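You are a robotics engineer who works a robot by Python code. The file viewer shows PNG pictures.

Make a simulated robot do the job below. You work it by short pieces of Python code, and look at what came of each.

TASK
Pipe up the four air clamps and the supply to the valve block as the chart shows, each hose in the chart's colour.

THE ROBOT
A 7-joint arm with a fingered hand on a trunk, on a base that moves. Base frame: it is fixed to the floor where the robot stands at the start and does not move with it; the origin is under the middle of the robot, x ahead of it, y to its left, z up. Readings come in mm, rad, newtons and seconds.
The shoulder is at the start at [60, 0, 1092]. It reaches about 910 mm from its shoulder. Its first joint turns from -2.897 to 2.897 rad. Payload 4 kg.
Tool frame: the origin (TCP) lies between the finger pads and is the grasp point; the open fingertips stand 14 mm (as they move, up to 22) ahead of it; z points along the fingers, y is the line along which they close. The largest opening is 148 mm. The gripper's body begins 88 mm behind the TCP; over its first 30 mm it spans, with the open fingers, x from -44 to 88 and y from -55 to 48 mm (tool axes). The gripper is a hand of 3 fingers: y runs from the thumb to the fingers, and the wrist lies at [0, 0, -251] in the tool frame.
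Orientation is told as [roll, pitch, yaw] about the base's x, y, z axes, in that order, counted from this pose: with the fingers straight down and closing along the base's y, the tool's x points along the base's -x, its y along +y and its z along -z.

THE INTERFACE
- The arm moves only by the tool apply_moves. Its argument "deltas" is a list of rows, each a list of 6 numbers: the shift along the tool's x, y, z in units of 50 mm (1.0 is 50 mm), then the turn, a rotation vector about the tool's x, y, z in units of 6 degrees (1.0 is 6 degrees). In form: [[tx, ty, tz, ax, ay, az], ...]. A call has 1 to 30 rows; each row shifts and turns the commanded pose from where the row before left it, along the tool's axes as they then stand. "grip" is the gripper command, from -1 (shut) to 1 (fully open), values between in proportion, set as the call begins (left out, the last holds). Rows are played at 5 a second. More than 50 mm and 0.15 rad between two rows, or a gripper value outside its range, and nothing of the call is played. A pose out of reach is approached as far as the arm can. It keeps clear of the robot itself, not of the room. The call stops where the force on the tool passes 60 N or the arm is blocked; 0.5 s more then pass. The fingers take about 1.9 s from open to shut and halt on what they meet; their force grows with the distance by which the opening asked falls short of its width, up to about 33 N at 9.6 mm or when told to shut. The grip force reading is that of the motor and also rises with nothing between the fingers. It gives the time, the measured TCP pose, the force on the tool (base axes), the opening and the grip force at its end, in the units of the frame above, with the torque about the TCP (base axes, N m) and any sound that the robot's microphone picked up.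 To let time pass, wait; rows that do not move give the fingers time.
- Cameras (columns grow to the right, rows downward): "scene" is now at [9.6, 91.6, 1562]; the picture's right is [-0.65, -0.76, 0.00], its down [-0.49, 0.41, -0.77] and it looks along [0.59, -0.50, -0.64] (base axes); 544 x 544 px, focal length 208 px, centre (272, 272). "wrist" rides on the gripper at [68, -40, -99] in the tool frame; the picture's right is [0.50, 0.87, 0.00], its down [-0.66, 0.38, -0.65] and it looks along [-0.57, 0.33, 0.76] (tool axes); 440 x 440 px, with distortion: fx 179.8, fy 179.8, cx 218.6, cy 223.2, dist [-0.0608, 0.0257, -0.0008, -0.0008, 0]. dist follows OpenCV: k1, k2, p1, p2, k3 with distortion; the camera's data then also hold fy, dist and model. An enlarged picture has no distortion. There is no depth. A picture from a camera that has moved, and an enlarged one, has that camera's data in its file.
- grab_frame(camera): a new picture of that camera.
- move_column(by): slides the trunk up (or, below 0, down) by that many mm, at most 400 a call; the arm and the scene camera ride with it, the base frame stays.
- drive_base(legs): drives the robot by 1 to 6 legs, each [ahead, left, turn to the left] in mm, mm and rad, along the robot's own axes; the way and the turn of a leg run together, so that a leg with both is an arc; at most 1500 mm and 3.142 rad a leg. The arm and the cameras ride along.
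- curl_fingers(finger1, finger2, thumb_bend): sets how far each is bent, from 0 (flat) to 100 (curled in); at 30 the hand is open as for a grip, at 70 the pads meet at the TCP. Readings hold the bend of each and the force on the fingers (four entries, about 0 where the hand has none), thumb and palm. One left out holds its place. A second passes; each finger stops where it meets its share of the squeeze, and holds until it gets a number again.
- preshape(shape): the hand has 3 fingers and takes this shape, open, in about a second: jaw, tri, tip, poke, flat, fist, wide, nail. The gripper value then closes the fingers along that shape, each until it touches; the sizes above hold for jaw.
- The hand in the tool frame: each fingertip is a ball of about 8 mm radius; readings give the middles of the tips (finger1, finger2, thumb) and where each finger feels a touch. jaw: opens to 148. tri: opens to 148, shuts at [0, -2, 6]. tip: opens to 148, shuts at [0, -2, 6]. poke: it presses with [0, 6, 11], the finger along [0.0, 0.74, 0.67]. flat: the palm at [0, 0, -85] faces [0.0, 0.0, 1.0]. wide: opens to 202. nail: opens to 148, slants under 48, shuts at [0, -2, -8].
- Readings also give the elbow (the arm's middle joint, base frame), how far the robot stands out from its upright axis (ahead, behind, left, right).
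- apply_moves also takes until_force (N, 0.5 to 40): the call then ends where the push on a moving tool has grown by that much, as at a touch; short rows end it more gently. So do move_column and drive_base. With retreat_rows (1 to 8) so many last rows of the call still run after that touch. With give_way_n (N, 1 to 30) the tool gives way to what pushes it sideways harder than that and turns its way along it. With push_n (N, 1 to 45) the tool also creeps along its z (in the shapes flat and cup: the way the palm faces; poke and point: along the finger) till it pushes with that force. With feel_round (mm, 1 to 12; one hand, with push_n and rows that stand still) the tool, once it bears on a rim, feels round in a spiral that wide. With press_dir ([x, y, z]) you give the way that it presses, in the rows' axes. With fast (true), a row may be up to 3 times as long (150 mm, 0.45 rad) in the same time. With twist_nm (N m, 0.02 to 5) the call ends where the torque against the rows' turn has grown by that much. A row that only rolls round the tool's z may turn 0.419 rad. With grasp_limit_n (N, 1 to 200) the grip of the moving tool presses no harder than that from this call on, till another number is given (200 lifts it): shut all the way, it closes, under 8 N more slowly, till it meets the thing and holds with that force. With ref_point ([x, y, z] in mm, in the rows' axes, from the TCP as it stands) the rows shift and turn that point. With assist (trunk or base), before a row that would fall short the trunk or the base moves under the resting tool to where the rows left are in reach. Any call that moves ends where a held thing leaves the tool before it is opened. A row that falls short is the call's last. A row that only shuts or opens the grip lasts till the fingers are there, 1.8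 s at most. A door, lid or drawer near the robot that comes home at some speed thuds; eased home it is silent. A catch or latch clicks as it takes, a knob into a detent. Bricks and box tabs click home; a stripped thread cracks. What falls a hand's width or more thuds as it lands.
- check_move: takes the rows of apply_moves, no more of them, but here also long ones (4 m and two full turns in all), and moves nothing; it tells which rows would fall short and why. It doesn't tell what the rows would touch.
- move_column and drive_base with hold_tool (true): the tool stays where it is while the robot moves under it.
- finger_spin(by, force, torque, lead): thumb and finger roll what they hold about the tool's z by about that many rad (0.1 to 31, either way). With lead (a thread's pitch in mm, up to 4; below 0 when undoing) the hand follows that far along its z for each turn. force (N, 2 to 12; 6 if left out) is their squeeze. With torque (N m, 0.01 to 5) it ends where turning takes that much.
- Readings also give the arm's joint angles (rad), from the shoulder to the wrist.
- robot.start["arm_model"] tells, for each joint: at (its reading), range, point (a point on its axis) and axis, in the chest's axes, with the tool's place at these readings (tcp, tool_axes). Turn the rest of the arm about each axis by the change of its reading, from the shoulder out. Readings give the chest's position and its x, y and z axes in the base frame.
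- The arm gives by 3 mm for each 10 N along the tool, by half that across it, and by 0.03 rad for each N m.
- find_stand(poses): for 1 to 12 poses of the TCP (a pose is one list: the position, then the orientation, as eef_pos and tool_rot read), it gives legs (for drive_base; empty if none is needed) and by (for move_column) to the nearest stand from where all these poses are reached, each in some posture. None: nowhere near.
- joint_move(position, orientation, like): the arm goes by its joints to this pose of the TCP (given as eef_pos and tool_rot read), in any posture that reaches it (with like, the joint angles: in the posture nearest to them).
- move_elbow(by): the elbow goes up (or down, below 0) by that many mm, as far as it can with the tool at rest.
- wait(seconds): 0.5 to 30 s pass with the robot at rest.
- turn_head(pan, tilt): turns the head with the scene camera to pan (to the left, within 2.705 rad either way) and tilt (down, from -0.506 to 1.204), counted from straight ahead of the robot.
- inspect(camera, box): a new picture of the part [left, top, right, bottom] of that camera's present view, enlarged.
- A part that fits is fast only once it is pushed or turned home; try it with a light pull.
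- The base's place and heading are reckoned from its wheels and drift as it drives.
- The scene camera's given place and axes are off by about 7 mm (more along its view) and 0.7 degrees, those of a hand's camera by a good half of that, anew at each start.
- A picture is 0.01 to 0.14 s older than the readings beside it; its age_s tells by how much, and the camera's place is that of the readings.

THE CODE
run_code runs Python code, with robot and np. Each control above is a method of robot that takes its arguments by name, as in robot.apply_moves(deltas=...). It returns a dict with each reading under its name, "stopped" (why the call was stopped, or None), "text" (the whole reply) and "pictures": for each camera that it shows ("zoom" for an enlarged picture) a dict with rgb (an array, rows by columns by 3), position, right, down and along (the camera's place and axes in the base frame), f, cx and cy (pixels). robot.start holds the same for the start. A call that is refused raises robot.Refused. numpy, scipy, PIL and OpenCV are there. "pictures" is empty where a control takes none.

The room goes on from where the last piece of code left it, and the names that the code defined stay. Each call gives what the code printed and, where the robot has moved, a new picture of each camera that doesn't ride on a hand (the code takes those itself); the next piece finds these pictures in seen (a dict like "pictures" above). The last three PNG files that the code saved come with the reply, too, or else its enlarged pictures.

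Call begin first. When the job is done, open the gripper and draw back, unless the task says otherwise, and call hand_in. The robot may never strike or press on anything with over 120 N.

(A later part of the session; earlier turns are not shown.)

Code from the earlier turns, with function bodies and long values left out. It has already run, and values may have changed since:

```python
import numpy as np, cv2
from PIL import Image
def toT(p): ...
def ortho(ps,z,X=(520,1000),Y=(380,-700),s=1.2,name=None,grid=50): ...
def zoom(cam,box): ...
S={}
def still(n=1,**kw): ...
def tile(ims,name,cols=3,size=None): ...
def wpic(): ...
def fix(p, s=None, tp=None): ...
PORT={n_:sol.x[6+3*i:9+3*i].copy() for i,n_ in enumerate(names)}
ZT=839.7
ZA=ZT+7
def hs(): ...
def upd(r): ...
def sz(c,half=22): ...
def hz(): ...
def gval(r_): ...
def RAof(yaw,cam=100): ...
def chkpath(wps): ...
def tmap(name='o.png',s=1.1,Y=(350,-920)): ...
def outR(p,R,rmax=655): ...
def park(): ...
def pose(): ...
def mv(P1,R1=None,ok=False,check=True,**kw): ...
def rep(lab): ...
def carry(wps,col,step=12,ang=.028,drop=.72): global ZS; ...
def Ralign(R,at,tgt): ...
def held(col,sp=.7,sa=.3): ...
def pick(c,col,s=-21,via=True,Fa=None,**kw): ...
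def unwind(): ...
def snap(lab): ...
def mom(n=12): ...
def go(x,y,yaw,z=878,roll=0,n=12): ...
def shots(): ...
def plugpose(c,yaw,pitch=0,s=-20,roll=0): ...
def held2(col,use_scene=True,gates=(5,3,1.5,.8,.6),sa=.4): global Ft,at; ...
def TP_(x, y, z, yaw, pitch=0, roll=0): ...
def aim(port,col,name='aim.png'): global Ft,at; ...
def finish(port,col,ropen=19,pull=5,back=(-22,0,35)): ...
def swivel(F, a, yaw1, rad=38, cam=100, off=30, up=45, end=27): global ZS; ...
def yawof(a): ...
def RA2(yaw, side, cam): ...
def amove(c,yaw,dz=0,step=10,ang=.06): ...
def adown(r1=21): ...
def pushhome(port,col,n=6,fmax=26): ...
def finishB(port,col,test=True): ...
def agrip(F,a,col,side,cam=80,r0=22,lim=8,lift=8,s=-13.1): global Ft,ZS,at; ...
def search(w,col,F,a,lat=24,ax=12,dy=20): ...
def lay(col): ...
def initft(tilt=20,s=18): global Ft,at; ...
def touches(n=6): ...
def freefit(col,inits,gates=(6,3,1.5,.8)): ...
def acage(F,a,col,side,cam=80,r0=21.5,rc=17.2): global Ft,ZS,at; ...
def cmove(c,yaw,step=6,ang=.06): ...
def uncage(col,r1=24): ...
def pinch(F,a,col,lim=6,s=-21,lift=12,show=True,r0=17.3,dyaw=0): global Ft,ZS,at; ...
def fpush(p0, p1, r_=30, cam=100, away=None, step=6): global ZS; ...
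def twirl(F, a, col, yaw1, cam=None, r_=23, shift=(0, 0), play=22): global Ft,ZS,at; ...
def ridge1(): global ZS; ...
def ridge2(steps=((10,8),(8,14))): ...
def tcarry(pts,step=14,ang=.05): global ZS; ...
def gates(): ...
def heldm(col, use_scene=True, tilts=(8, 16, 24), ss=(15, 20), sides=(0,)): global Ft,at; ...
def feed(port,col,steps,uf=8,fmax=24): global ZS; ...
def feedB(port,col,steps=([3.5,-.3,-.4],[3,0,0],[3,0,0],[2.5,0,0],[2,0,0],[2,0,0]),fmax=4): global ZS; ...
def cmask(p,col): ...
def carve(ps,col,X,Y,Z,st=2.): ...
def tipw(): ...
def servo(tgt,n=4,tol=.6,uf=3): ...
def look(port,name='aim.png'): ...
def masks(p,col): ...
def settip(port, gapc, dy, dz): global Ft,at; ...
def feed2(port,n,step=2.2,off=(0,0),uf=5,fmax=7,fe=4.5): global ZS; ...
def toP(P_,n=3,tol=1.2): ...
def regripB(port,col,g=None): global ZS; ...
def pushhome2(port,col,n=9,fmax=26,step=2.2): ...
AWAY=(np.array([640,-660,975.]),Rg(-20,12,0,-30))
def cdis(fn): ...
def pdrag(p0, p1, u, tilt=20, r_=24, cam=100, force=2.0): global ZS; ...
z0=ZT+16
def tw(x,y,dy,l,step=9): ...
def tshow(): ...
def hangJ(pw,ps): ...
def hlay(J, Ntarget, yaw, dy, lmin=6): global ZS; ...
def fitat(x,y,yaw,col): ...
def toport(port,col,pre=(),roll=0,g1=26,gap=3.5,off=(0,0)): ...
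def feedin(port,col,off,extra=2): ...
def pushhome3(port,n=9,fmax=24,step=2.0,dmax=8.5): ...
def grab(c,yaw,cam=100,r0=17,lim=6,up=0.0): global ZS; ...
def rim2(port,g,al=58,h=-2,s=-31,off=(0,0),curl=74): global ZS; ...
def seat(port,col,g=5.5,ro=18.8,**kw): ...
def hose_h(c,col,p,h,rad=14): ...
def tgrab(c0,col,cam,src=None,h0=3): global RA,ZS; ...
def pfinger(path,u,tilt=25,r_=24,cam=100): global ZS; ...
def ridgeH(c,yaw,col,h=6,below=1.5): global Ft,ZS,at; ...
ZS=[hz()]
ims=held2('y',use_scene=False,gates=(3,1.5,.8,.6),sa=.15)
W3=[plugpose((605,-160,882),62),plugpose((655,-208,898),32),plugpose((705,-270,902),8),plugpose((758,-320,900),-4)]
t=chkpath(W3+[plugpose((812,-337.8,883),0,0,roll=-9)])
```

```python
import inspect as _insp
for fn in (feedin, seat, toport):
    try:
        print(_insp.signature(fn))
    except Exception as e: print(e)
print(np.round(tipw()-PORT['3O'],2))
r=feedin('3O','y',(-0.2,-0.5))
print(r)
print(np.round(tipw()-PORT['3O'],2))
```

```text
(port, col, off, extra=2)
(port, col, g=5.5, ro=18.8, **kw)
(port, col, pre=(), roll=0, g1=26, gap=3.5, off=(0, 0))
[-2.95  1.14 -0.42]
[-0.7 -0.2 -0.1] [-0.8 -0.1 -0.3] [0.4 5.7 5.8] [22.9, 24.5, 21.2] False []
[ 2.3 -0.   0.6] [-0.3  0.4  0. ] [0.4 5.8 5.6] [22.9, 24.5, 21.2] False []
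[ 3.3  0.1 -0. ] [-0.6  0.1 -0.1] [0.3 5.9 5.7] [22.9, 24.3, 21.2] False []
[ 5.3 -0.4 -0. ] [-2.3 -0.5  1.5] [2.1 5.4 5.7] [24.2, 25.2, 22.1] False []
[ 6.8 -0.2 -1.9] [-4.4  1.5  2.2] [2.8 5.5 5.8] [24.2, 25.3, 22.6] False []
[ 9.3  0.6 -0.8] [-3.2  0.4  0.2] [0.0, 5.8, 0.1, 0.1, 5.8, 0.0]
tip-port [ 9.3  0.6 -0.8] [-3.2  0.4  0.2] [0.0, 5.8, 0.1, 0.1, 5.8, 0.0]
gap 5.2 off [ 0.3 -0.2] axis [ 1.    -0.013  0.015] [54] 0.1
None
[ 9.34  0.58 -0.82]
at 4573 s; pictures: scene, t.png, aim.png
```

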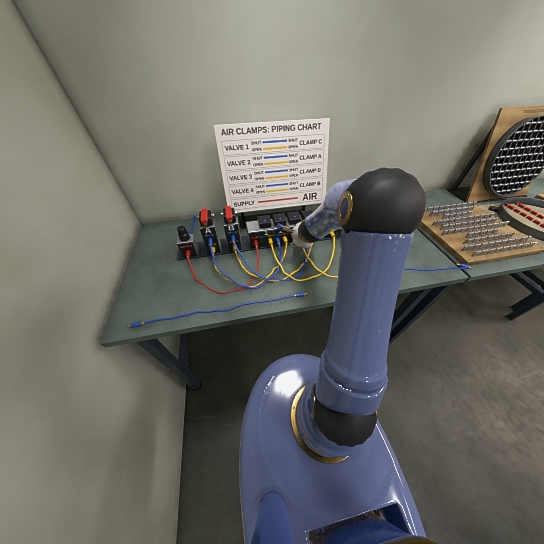

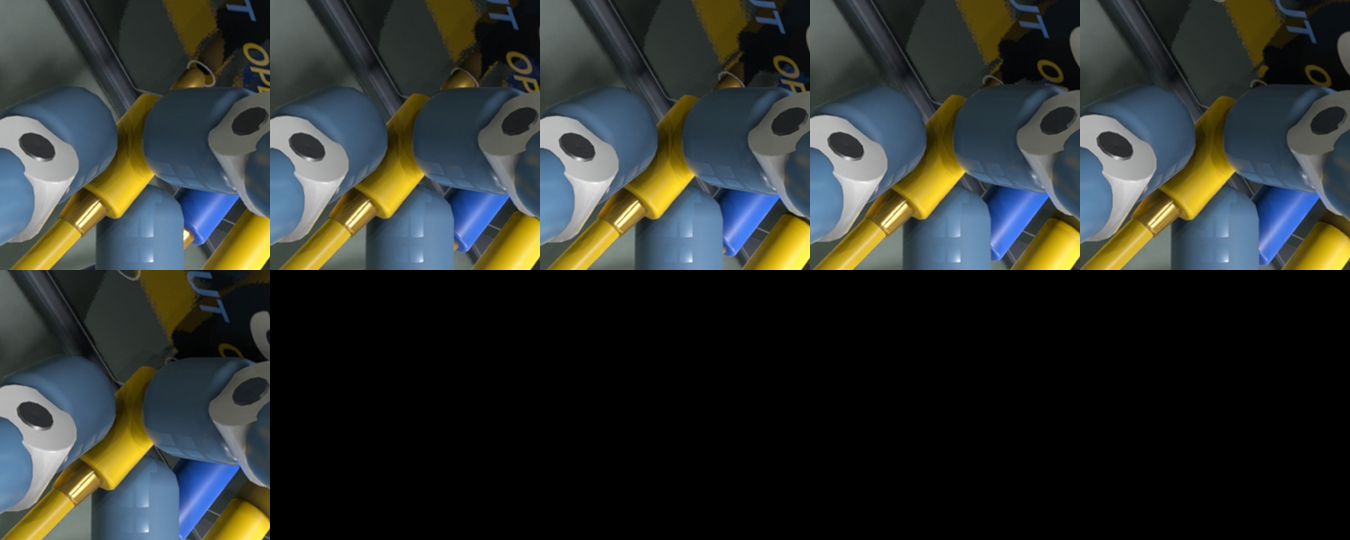

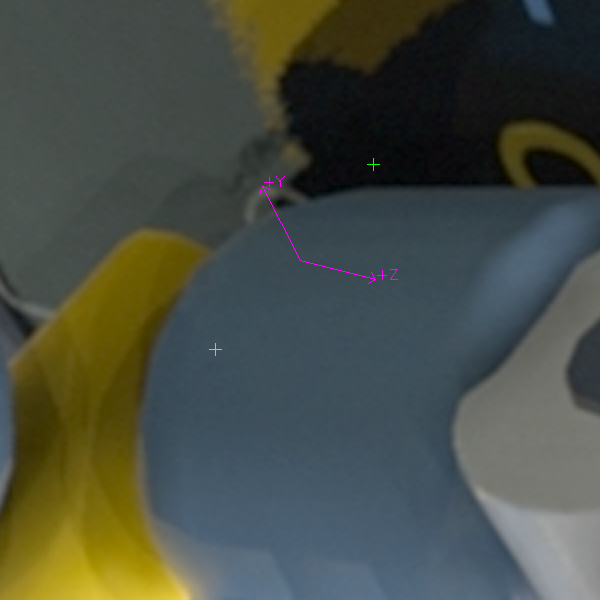

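```python
r=seat('3O','y',5.3,ro=18,al=52)
print(r)
```

```text
to rim [-0.2 -0.4  0.1] [0.4 0.6 2.2] [0.0, 0.0, 0.0, 0.0, 0.0, 0.0] False
[0.0, 12.6, 0.1, 0.1, 17.1, 0.1] [65.0, 66.0, 70.0] [[-18.8, 3.2, 14.5], [-29.3, -13.2, -1.1], [-30.8, 5.8, -0.4]] [-8.2  4.7  0.6]
[0.  0.  0.1] [-9.6  4.3 -0.2] [0.0, 13.0, 0.0, 0.0, 17.2, 0.0] []
[-0.   0.5  0.1] [-10.3   2.2   1.1] [0.1, 14.4, 0.0, 0.0, 17.1, 0.1] []
[0.4 0.9 1. ] [-15.2   1.5  -0.5] [0.0, 15.8, 0.0, 0.0, 18.3, 0.0] []
[0.7 0.9 1.2] [-16.9   1.3  -0.9] [0.0, 16.4, 0.1, 0.0, 19.3, 0.1] []
[1.2 1.3 1. ] [-18.5   1.9   0.6] [0.0, 17.2, 0.0, 0.1, 18.9, 0.0] []
[ 5.1  1.9 -0.2] [-14.    2.5   0.9] [0.1, 15.6, 0.0, 0.1, 18.0, 0.0] ['heard: snap']
snap True
STOP stopped in row 4: the force on the tool changed by as much as was asked; the commanded pose now lies on the row's line, as far along as the tool got
pull [(-0.4, -4.1), (-3.0, -2.2), (-3.5, -2.1), (-4.4, -1.6)] [2.0, 3.4, 0.0, 0.0, 1.6, 0.1]
gap -0.2 off [1.1 0.7] axis [ 1.    -0.024 -0.015] [121] 0.112
back None [0.1 0.6 0.2]
gap -0.23169093442447775
True
at 4601 s; pictures: scene, t.png, aim.png
```

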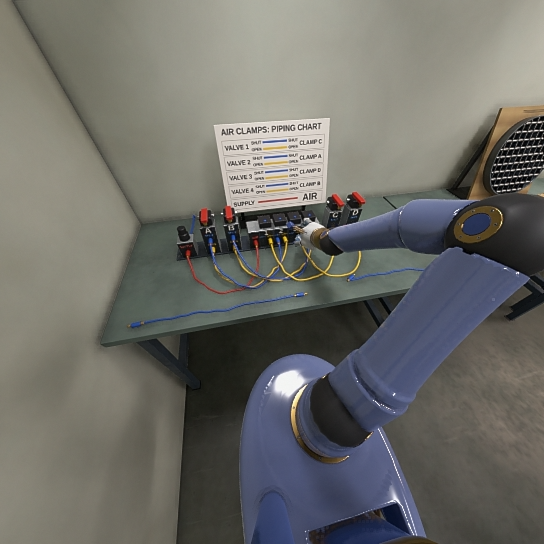

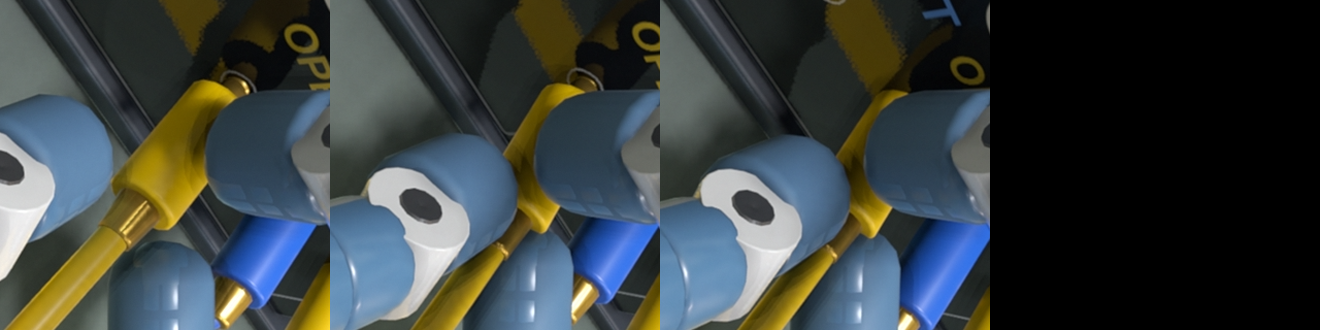

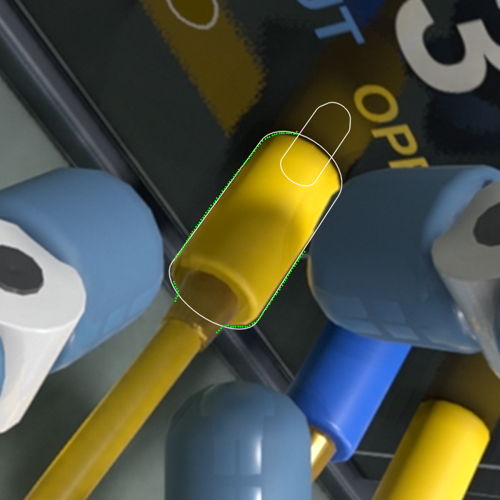

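```python
unwind(); mv(*AWAY); zs=tmap(Y=(350,-1000),s=1.0)
import inspect as _insp
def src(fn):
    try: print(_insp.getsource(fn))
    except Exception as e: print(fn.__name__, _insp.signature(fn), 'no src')
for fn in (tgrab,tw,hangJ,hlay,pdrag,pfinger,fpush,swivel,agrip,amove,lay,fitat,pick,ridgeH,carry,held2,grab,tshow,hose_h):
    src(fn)
```

```text
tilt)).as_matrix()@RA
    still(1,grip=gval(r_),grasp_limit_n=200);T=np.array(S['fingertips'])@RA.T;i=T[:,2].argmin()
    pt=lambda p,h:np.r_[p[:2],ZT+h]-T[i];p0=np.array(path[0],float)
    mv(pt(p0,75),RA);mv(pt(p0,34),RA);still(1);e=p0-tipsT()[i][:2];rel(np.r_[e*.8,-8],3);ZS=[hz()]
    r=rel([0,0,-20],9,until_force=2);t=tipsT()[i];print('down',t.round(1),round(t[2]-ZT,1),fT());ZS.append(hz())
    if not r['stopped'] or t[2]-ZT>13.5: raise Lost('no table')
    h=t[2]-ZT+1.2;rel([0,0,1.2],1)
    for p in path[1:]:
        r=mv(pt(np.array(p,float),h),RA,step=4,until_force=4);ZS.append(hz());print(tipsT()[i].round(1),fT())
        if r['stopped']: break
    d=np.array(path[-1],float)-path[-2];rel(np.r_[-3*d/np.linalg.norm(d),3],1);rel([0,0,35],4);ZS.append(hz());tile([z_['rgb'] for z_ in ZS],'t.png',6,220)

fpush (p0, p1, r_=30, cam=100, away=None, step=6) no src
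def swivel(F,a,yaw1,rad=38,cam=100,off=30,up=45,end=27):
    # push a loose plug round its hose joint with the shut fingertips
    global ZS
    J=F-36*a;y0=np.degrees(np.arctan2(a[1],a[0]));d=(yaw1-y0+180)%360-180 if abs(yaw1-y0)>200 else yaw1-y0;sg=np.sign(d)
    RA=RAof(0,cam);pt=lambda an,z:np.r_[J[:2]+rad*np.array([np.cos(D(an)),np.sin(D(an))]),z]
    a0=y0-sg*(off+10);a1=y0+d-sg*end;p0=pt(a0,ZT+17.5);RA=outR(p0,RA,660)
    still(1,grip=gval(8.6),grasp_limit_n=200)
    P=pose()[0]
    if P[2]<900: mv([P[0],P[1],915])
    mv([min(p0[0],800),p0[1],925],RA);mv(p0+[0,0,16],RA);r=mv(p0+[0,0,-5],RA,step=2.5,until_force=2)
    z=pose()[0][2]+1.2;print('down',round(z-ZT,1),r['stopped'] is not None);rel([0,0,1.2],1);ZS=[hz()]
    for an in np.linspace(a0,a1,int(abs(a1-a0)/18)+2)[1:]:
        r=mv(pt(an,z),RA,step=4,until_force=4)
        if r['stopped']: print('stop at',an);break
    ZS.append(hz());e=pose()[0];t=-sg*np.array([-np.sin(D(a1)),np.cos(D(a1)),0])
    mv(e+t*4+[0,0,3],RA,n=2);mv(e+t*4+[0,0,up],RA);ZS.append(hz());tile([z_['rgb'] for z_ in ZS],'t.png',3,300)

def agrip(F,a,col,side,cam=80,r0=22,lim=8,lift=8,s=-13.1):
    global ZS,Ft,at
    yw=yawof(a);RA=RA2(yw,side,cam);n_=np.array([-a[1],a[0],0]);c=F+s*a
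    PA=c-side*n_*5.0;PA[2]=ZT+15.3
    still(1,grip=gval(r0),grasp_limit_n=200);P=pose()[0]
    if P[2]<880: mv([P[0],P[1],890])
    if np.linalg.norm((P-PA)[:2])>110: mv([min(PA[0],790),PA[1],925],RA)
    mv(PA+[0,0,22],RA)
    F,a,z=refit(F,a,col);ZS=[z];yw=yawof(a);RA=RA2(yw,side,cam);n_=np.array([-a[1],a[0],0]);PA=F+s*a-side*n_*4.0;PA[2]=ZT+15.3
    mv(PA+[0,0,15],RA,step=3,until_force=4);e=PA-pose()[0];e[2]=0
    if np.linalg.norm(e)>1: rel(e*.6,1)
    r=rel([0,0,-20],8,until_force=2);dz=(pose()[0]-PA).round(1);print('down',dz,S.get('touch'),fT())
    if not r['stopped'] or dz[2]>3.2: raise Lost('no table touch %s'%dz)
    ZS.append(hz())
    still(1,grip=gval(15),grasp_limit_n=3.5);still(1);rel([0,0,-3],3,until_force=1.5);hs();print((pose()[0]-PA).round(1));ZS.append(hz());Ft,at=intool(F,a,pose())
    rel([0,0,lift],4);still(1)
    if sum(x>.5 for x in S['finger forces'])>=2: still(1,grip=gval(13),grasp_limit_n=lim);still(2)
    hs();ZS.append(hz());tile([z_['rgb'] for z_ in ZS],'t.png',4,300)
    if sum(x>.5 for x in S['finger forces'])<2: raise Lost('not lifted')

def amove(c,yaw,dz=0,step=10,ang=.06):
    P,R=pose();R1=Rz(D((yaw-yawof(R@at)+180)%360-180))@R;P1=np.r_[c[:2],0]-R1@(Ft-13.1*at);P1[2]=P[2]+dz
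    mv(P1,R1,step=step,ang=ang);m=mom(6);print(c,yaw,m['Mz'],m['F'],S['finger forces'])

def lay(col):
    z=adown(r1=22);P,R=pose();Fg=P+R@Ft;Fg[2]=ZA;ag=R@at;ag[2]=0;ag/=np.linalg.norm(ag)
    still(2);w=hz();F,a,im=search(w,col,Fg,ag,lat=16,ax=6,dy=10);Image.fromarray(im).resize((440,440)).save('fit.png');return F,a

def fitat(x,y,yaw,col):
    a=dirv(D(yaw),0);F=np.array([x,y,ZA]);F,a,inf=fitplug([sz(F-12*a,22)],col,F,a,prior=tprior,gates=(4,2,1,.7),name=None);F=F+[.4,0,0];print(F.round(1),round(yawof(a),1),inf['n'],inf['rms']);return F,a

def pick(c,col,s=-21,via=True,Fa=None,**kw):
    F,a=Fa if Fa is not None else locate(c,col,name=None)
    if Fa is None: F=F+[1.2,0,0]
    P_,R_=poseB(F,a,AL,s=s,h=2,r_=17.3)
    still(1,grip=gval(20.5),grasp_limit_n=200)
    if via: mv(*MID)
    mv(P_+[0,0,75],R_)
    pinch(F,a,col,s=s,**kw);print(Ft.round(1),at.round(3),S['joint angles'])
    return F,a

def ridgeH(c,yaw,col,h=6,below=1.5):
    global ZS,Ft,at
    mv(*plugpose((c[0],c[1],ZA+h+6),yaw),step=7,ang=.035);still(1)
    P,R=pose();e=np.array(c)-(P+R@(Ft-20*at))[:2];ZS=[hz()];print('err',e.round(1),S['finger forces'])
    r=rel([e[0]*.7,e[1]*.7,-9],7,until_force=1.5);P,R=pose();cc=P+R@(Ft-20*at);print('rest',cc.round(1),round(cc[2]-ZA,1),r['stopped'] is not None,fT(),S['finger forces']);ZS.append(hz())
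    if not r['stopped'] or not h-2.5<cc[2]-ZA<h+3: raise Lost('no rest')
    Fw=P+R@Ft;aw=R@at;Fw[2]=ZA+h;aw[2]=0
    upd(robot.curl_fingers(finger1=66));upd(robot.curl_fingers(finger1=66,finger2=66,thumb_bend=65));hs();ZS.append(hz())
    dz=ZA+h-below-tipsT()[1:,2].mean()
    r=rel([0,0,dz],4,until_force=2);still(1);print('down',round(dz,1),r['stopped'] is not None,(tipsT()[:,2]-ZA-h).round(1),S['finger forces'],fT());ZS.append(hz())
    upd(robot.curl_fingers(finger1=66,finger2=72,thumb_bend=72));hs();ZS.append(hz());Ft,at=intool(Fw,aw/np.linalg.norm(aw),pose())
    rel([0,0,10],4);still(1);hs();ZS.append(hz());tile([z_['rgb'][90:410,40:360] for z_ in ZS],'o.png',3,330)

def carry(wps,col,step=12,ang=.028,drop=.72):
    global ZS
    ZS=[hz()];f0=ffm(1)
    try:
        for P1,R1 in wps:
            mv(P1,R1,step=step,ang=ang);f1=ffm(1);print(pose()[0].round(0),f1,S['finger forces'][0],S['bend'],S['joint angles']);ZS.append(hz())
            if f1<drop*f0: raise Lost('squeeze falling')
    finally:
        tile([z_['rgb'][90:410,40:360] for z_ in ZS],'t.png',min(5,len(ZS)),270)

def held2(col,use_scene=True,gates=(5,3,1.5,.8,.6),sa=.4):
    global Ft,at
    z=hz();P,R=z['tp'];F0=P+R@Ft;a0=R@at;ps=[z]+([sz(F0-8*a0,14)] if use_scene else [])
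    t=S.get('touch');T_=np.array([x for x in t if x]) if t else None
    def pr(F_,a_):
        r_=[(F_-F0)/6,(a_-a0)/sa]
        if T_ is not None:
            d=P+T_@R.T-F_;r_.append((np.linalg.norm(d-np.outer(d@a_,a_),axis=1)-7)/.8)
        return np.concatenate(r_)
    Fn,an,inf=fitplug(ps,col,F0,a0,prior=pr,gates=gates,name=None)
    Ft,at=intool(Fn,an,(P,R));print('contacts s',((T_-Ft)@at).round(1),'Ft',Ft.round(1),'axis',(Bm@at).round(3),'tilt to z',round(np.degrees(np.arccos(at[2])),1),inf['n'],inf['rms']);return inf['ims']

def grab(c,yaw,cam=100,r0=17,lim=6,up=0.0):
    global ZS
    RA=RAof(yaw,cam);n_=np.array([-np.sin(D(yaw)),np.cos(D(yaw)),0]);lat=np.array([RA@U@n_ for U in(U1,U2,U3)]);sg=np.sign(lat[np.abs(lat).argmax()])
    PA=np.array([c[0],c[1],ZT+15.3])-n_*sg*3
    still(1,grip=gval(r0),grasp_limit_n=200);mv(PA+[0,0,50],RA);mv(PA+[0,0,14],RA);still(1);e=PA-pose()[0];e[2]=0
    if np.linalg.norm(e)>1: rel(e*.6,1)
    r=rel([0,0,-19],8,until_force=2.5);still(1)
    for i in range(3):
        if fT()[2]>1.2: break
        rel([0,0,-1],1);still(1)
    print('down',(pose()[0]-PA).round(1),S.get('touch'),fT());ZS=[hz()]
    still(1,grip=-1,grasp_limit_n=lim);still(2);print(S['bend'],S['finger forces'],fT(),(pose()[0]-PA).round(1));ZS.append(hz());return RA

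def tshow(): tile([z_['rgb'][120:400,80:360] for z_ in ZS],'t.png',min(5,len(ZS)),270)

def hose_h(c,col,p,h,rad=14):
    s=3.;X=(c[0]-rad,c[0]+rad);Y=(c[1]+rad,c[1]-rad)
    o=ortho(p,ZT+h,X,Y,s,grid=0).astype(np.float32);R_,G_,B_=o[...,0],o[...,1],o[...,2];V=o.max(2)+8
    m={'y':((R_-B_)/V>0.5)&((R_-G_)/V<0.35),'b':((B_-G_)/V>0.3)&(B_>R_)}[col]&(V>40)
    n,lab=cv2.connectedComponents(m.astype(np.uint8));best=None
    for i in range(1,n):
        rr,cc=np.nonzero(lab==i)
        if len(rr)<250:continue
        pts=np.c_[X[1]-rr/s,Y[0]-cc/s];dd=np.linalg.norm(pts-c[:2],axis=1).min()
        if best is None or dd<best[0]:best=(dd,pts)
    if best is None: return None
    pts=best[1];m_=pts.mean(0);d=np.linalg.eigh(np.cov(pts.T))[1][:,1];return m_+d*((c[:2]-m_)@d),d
at 4608 s; pictures: scene, o.png
```

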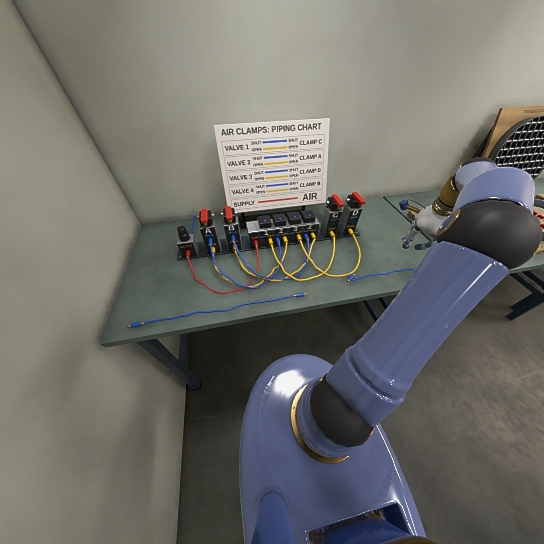

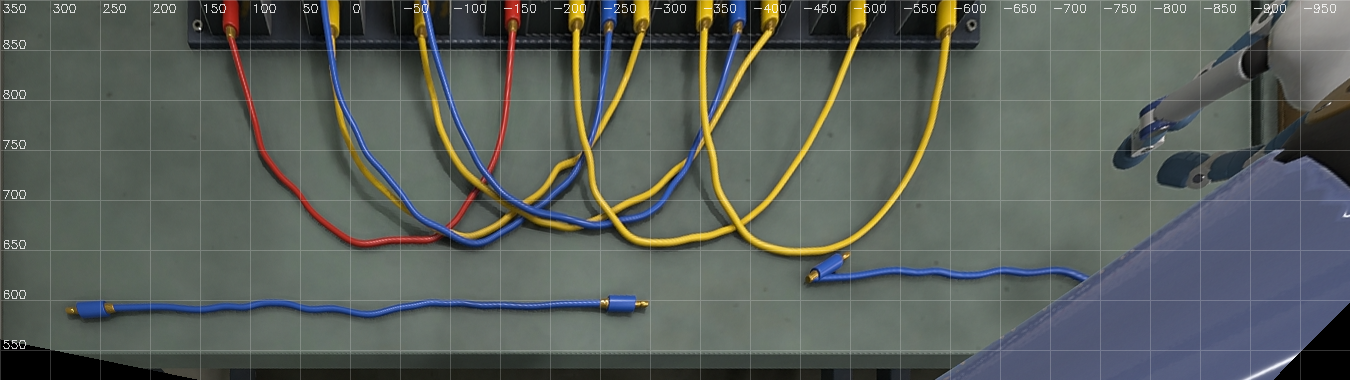

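```python
z2=sz(np.array([730,-470,ZA]),130)
still(1,grip=gval(26),grasp_limit_n=200)
mv([690,-500,965],outR((690,-500),RAof(90,100),670));still(1);w=hz()
o1=ortho([z2],ZT+3,(610,860),(-330,-630),2.0);o2=ortho([w],ZT+3,(610,860),(-330,-630),2.0)
Image.fromarray(np.hstack([o1,o2])).save('o.png')
for c in [(760,-460),(730,-440),(700,-418),(675,-390),(760,-562),(730,-552),(700,-535),(670,-505),(652,-460),(700,-362),(660,-320)]:
    c=np.array(c,float);res=[]
    for h in (3,5,7,9,11,13,16,20,24,28):
        a_=hose_h(c,'y',[z2],h,14);b_=hose_h(c,'y',[w],h,14)
        if a_ and b_: res.append((abs(a_[1][0]*(b_[0]-a_[0])[1]-a_[1][1]*(b_[0]-a_[0])[0]),h,(a_[0]+b_[0])/2,a_[1]))
    if res:
        e,h,cc,d=min(res,key=lambda x:x[0]);print(c,'h',h,cc.round(1),round(np.degrees(np.arctan2(d[1],d[0]))%180),[(h,round(float(e),1)) for e,h,_,_ in res])
```

```text
[ 760. -562.] h 24 [ 759.4 -564.2] 163 [(3, 1.8), (5, 1.8), (7, 1.8), (9, 1.7), (11, 1.6), (13, 1.5), (16, 1.4), (20, 1.2), (24, 1.1), (28, 1.2)]
[ 730. -552.] h 28 [ 730.1 -551.7] 156 [(3, 3.1), (5, 2.8), (7, 2.6), (9, 2.4), (11, 2.2), (13, 2.1), (16, 2.0), (20, 1.8), (24, 1.5), (28, 1.3)]
[ 700. -535.] h 24 [ 699.2 -536.1] 146 [(3, 2.9), (5, 2.5), (7, 2.3), (9, 1.9), (11, 1.6), (13, 1.3), (16, 1.0), (20, 0.6), (24, 0.1), (28, 0.3)]
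[ 670. -505.] h 9 [ 666.  -508.2] 127 [(3, 2.2), (5, 1.5), (7, 0.8), (9, 0.1), (11, 0.5), (13, 1.2), (16, 2.1), (20, 3.1), (24, 4.1), (28, 5.0)]
at 4611 s; pictures: scene, o.png
```

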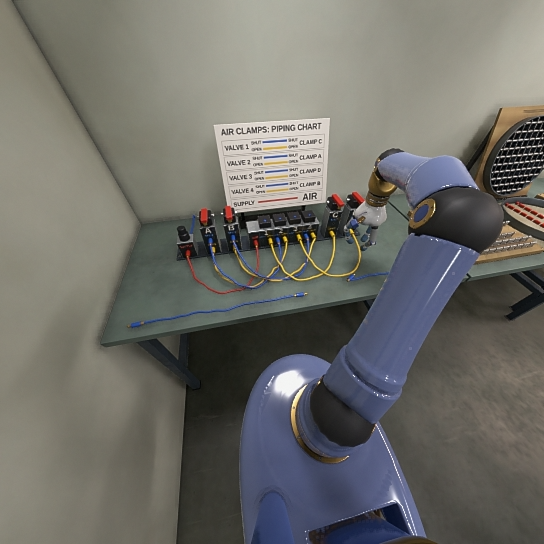

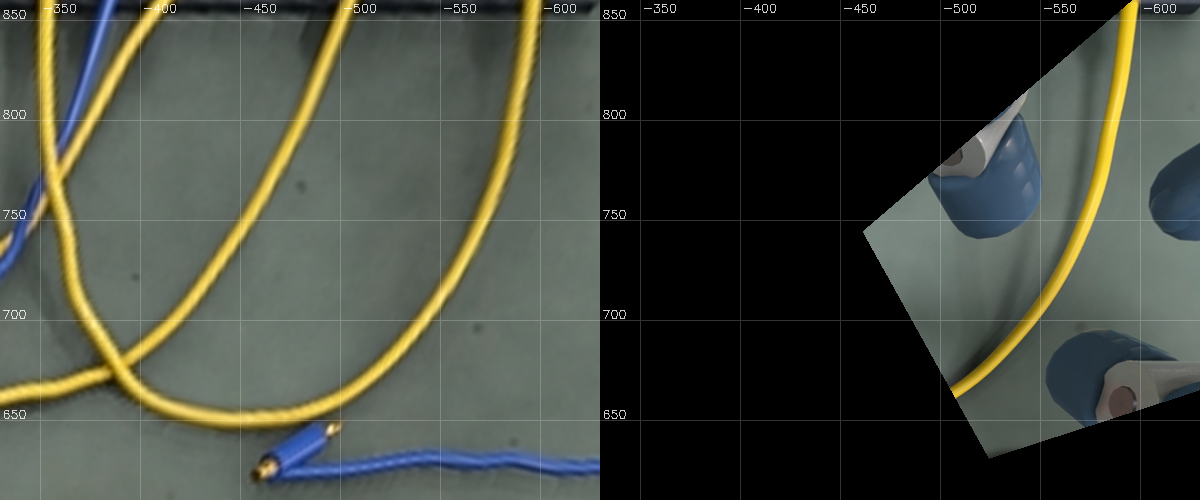

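```python
mv([640,-420,985],RAof(90,100));still(1);w=hz()
park();z3=sz(np.array([610,-740,ZA]),260);z4=sz(np.array([600,-930,ZA]),90)
o1=ortho([z3],ZT+3,(520,720),(-420,-1020),2.2);o2=ortho([z4],ZT+3,(520,720),(-420,-1020),2.2)
Image.fromarray(np.vstack([o1,o2])).save('o.png');print(z0)
```

```text
855.7
at 4617 s; pictures: scene, o.png
```

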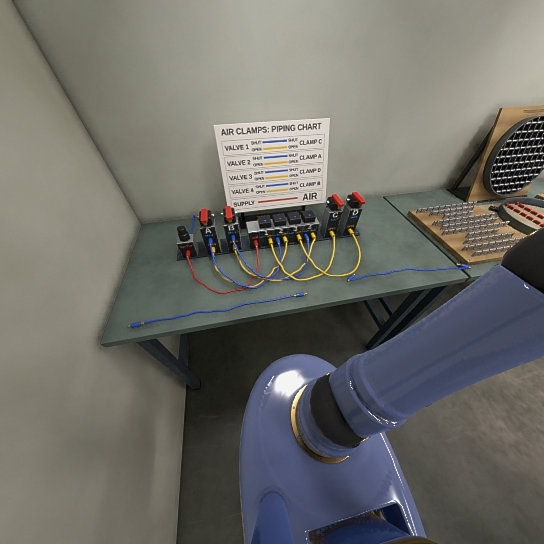

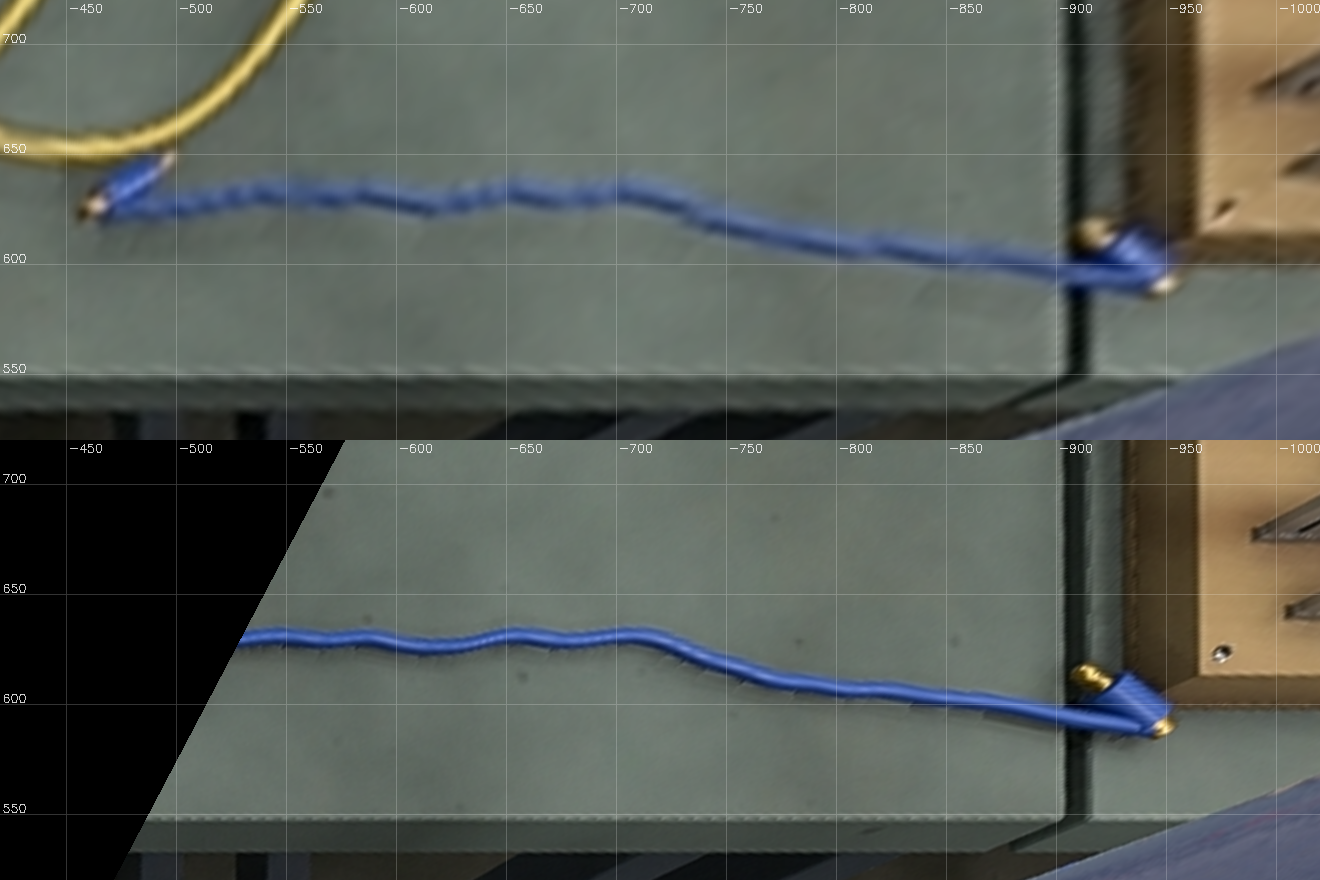

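```python
s_=sz(np.array([630,-530,ZT]),22)
mv([600,-620,985],RAof(90,100))
c=tgrab((631,-535),'b',100,src=s_,h0=3)
ZS=[]
tw(c[0]-6,c[1],0,25,5)
tw(c[0]-8,c[1]+10,0,55,6)
tw(c[0]-8,c[1]+50,0,55,5)
tshow()
z4=sz(np.array([600,-900,ZA]),90);ortho([z4],ZT+3,(520,720),(-720,-1020),2.2,'o.png')
```

```text
[(3, 1.0), (5, 0.3), (7, 0.4), (9, 1.1), (11, 1.9), (13, 2.7), (16, 3.7), (20, 3.9)]
hose [ 627.9 -535.4] 96.8 height 5
down [ 0.7  0.3 -1.4] [None, None, [1.1, -19.1, 15.2]] [-1.5 -0.6  2.9]
[68.0, 68.0, 70.0] [1.2, 4.5, 0.1, 0.1, 0.5, 0.0] [ 1.2 -0.8  5.9] [0.4 0.1 1.7]
[ 621.9 -535.4    0.    25. ] [ 0.3  0.  -0.6] 6.1
[ 619.9 -525.4    0.    55. ] [ 1.   0.2 -1.1] 6.3
[ 619.9 -485.4    0.    55. ] [ 0.1  0.1 -1.3] 5.7
at 4638 s; pictures: scene, t.png, o.png
```

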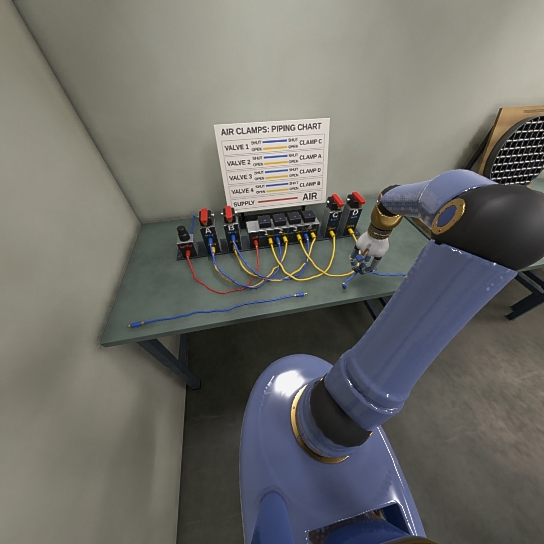

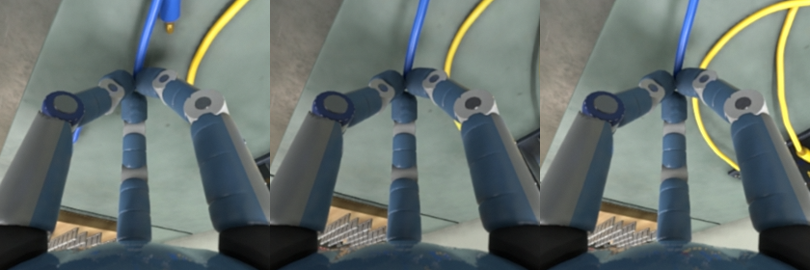

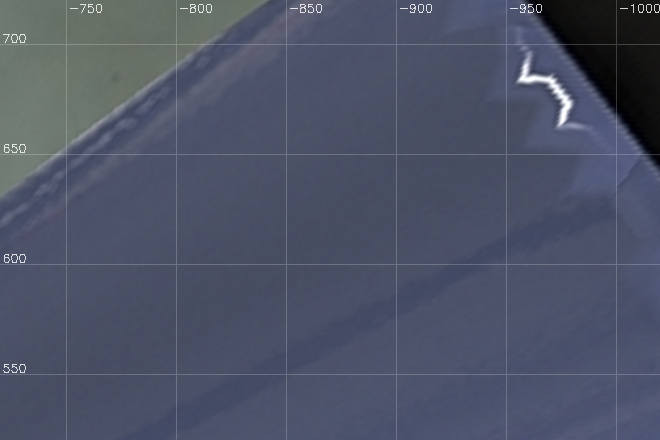

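```python
ZS=[]
tw(624,-455,-5,95,6)
tw(626,-400,-5,95,7)
tshow()
z4=sz(np.array([620,-400,ZA+30]),130);Image.fromarray(np.asarray(z4['rgb']).astype(np.uint8)).save('o.png')
```

```text
[ 624 -455   -5   95] [ 0.3 -0.2  0.5] 5.8
[ 626 -400   -5   95] [-0.3  0.9 -0.2] 6.4
at 4643 s; pictures: scene, t.png, o.png
```

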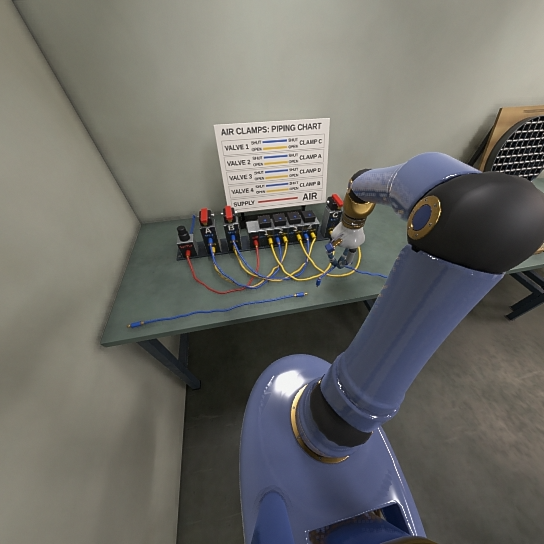

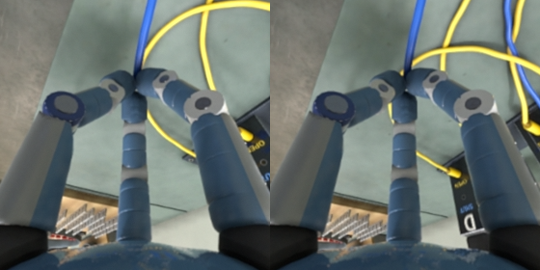

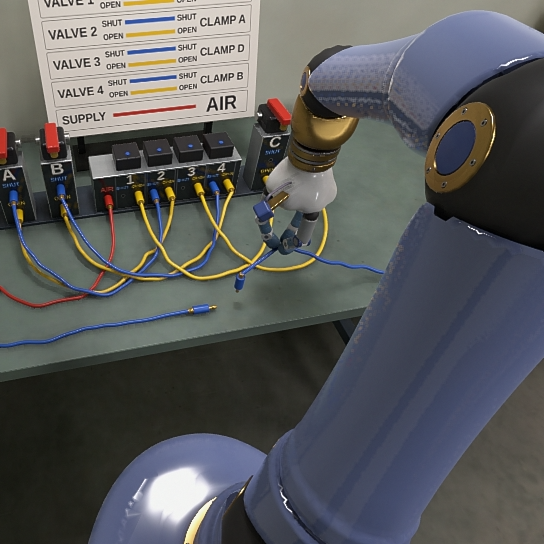

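```python
ZS=[]
tw(628,-370,-8,103,7)
tw(628,-260,-8,103,8)
tw(628,-150,-8,100,8)
tshow()
zs=tmap(Y=(350,-1000),s=1.0)
```

```text
[ 628 -370   -8  103] [-0.4 -0.7 -0.9] 6.5
[ 628 -260   -8  103] [-0.4 -0.5  0.2] 6.2
[ 628 -150   -8  100] [ 0.9 -0.5 -0.9] 6.1
at 4653 s; pictures: scene, t.png, o.png
```

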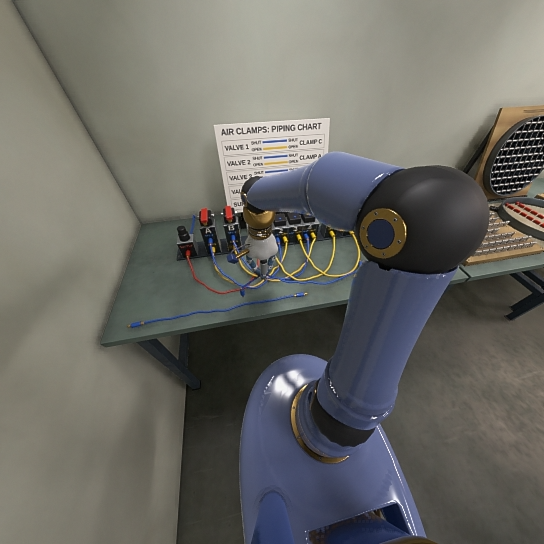

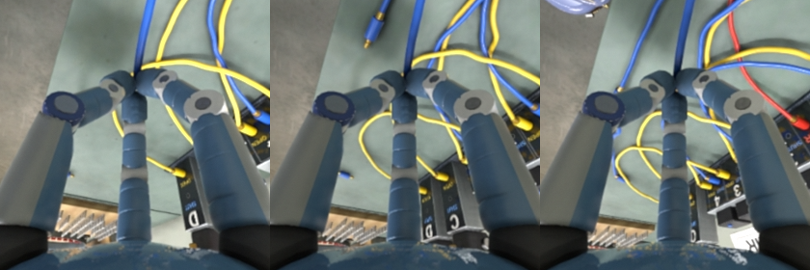

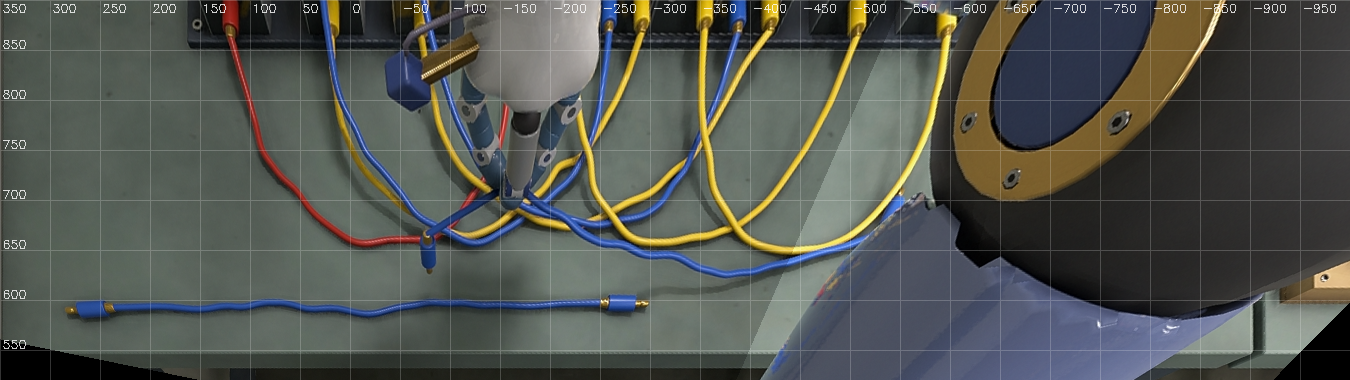

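```python
z4=sz(np.array([670,-500,ZA]),70);w=wpic()
tile([np.asarray(z4['rgb']).astype(np.uint8),np.asarray(zoom('wrist',[120,250,260,390])['rgb']).astype(np.uint8)],'o.png',2,544)
```

```text
at 4653 s; pictures: o.png
```

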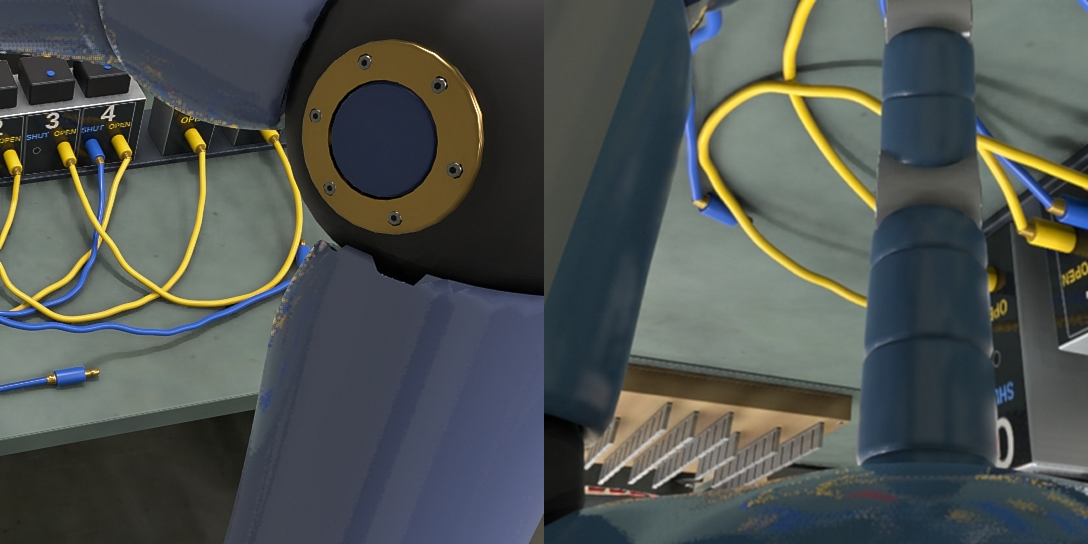

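```python
ZS=[]
tw(606,-140,0,98,6)
tw(604,-90,0,95,6)
tw(610,-40,0,92,6)
tshow()
zs=tmap(Y=(350,-1000),s=1.0)
```

```text
[ 606 -140    0   98] [-0.5  0.4  0. ] 5.9
[604 -90   0  95] [ 0.2 -0.4 -0.1] 5.8
[610 -40   0  92] [ 0.7 -1.   0.1] 6.0
at 4661 s; pictures: scene, t.png, o.png
```

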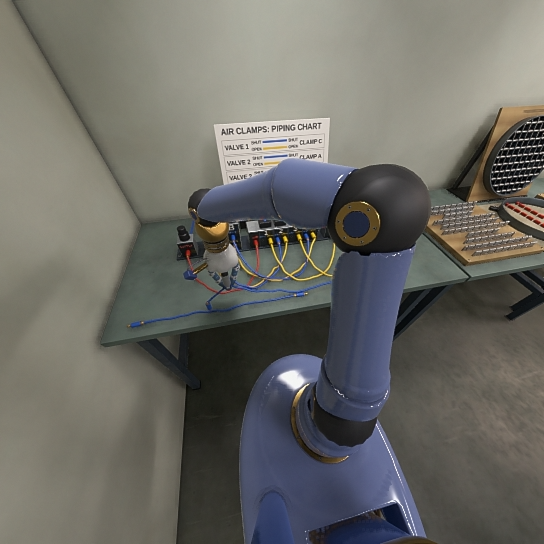

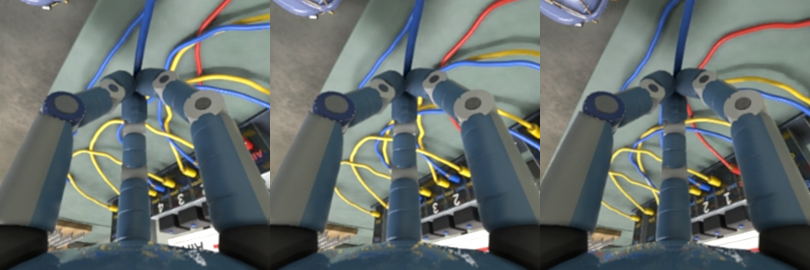

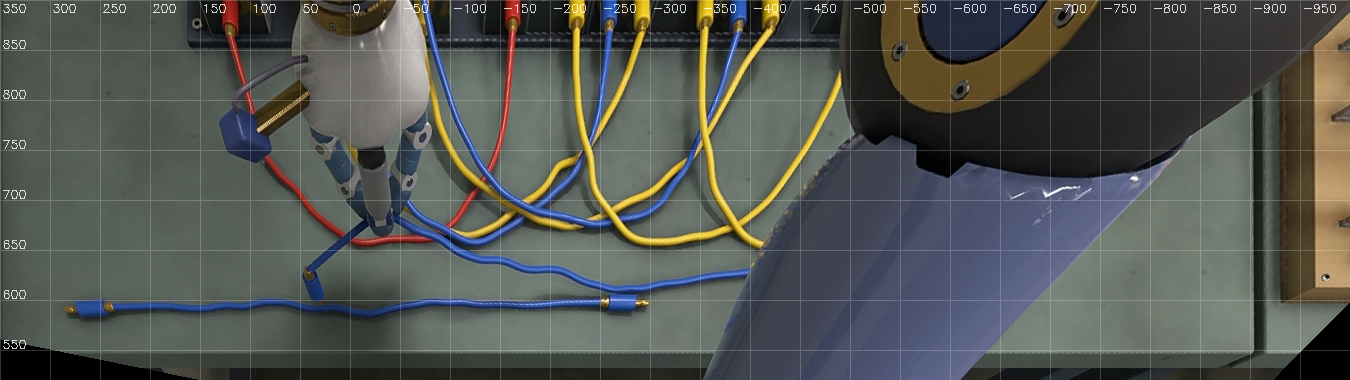

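```python
ZS=[]
tw(612,-38,0,104,6)
tw(640,-25,-15,104,6)
zS=sz(pose()[0]+[0,50,-50],60);zW=fix(zoom('wrist',[120,0,340,220]))
tile([np.asarray(zW['rgb']).astype(np.uint8),np.asarray(zS['rgb']).astype(np.uint8)],'o.png',2,544)
```

```text
[612 -38   0 104] [ 0.2 -0.1 -1.3] 6.5
[640 -25 -15 104] [-0.6  1.1 -1.6] 5.8
at 4664 s; pictures: scene, o.png
```

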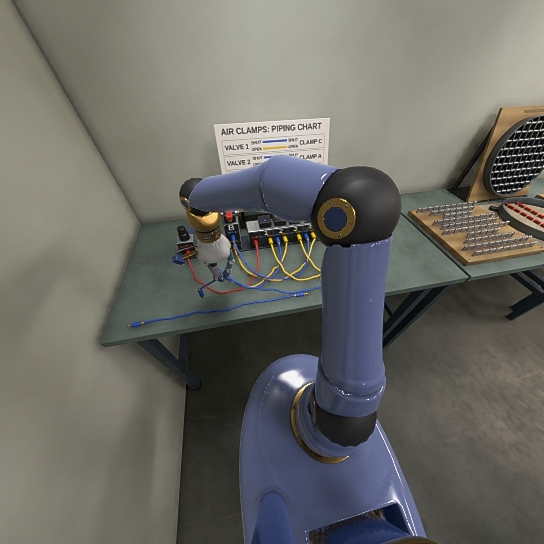

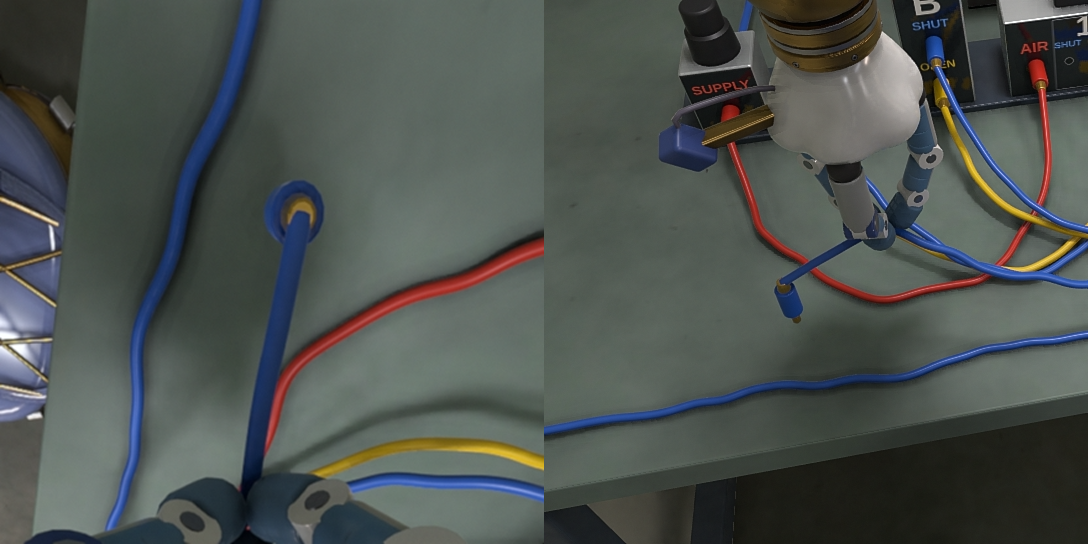

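```python
J=hangJ((300,213),(253,320))
hlay(J,(650,J[1]+15),40,-15,lmin=8)
tshow();mv([620,-400,1000]);park();zs=tmap(Y=(350,-1000),s=1.0)
```

```text
joint [625.8  48.  926. ] [ 0.   0.1 -0.3  0.1] [-13.6  72.2 -32.2] nipple height 36.3
[663.6  -9.2 -15.   74.2] [-0.7  0.   0.4] 6.1
[663.6  -9.2 -15.   64.7] [-0.5 -0.9  0.7] 5.8
[648.4 -21.9 -15.   60.3] [0.  0.7 0. ] 5.8
[638.1 -30.5 -15.   50.9] [ 0.1 -0.3  0.1] 6.0
[631.  -36.5 -15.   37.5] [-0.5 -0.  -0.4] 5.7
[627.7 -39.3 -15.   21.8] [ 0.1 -0.4 -0.2] 5.0
at 4682 s; pictures: scene, t.png, o.png
```

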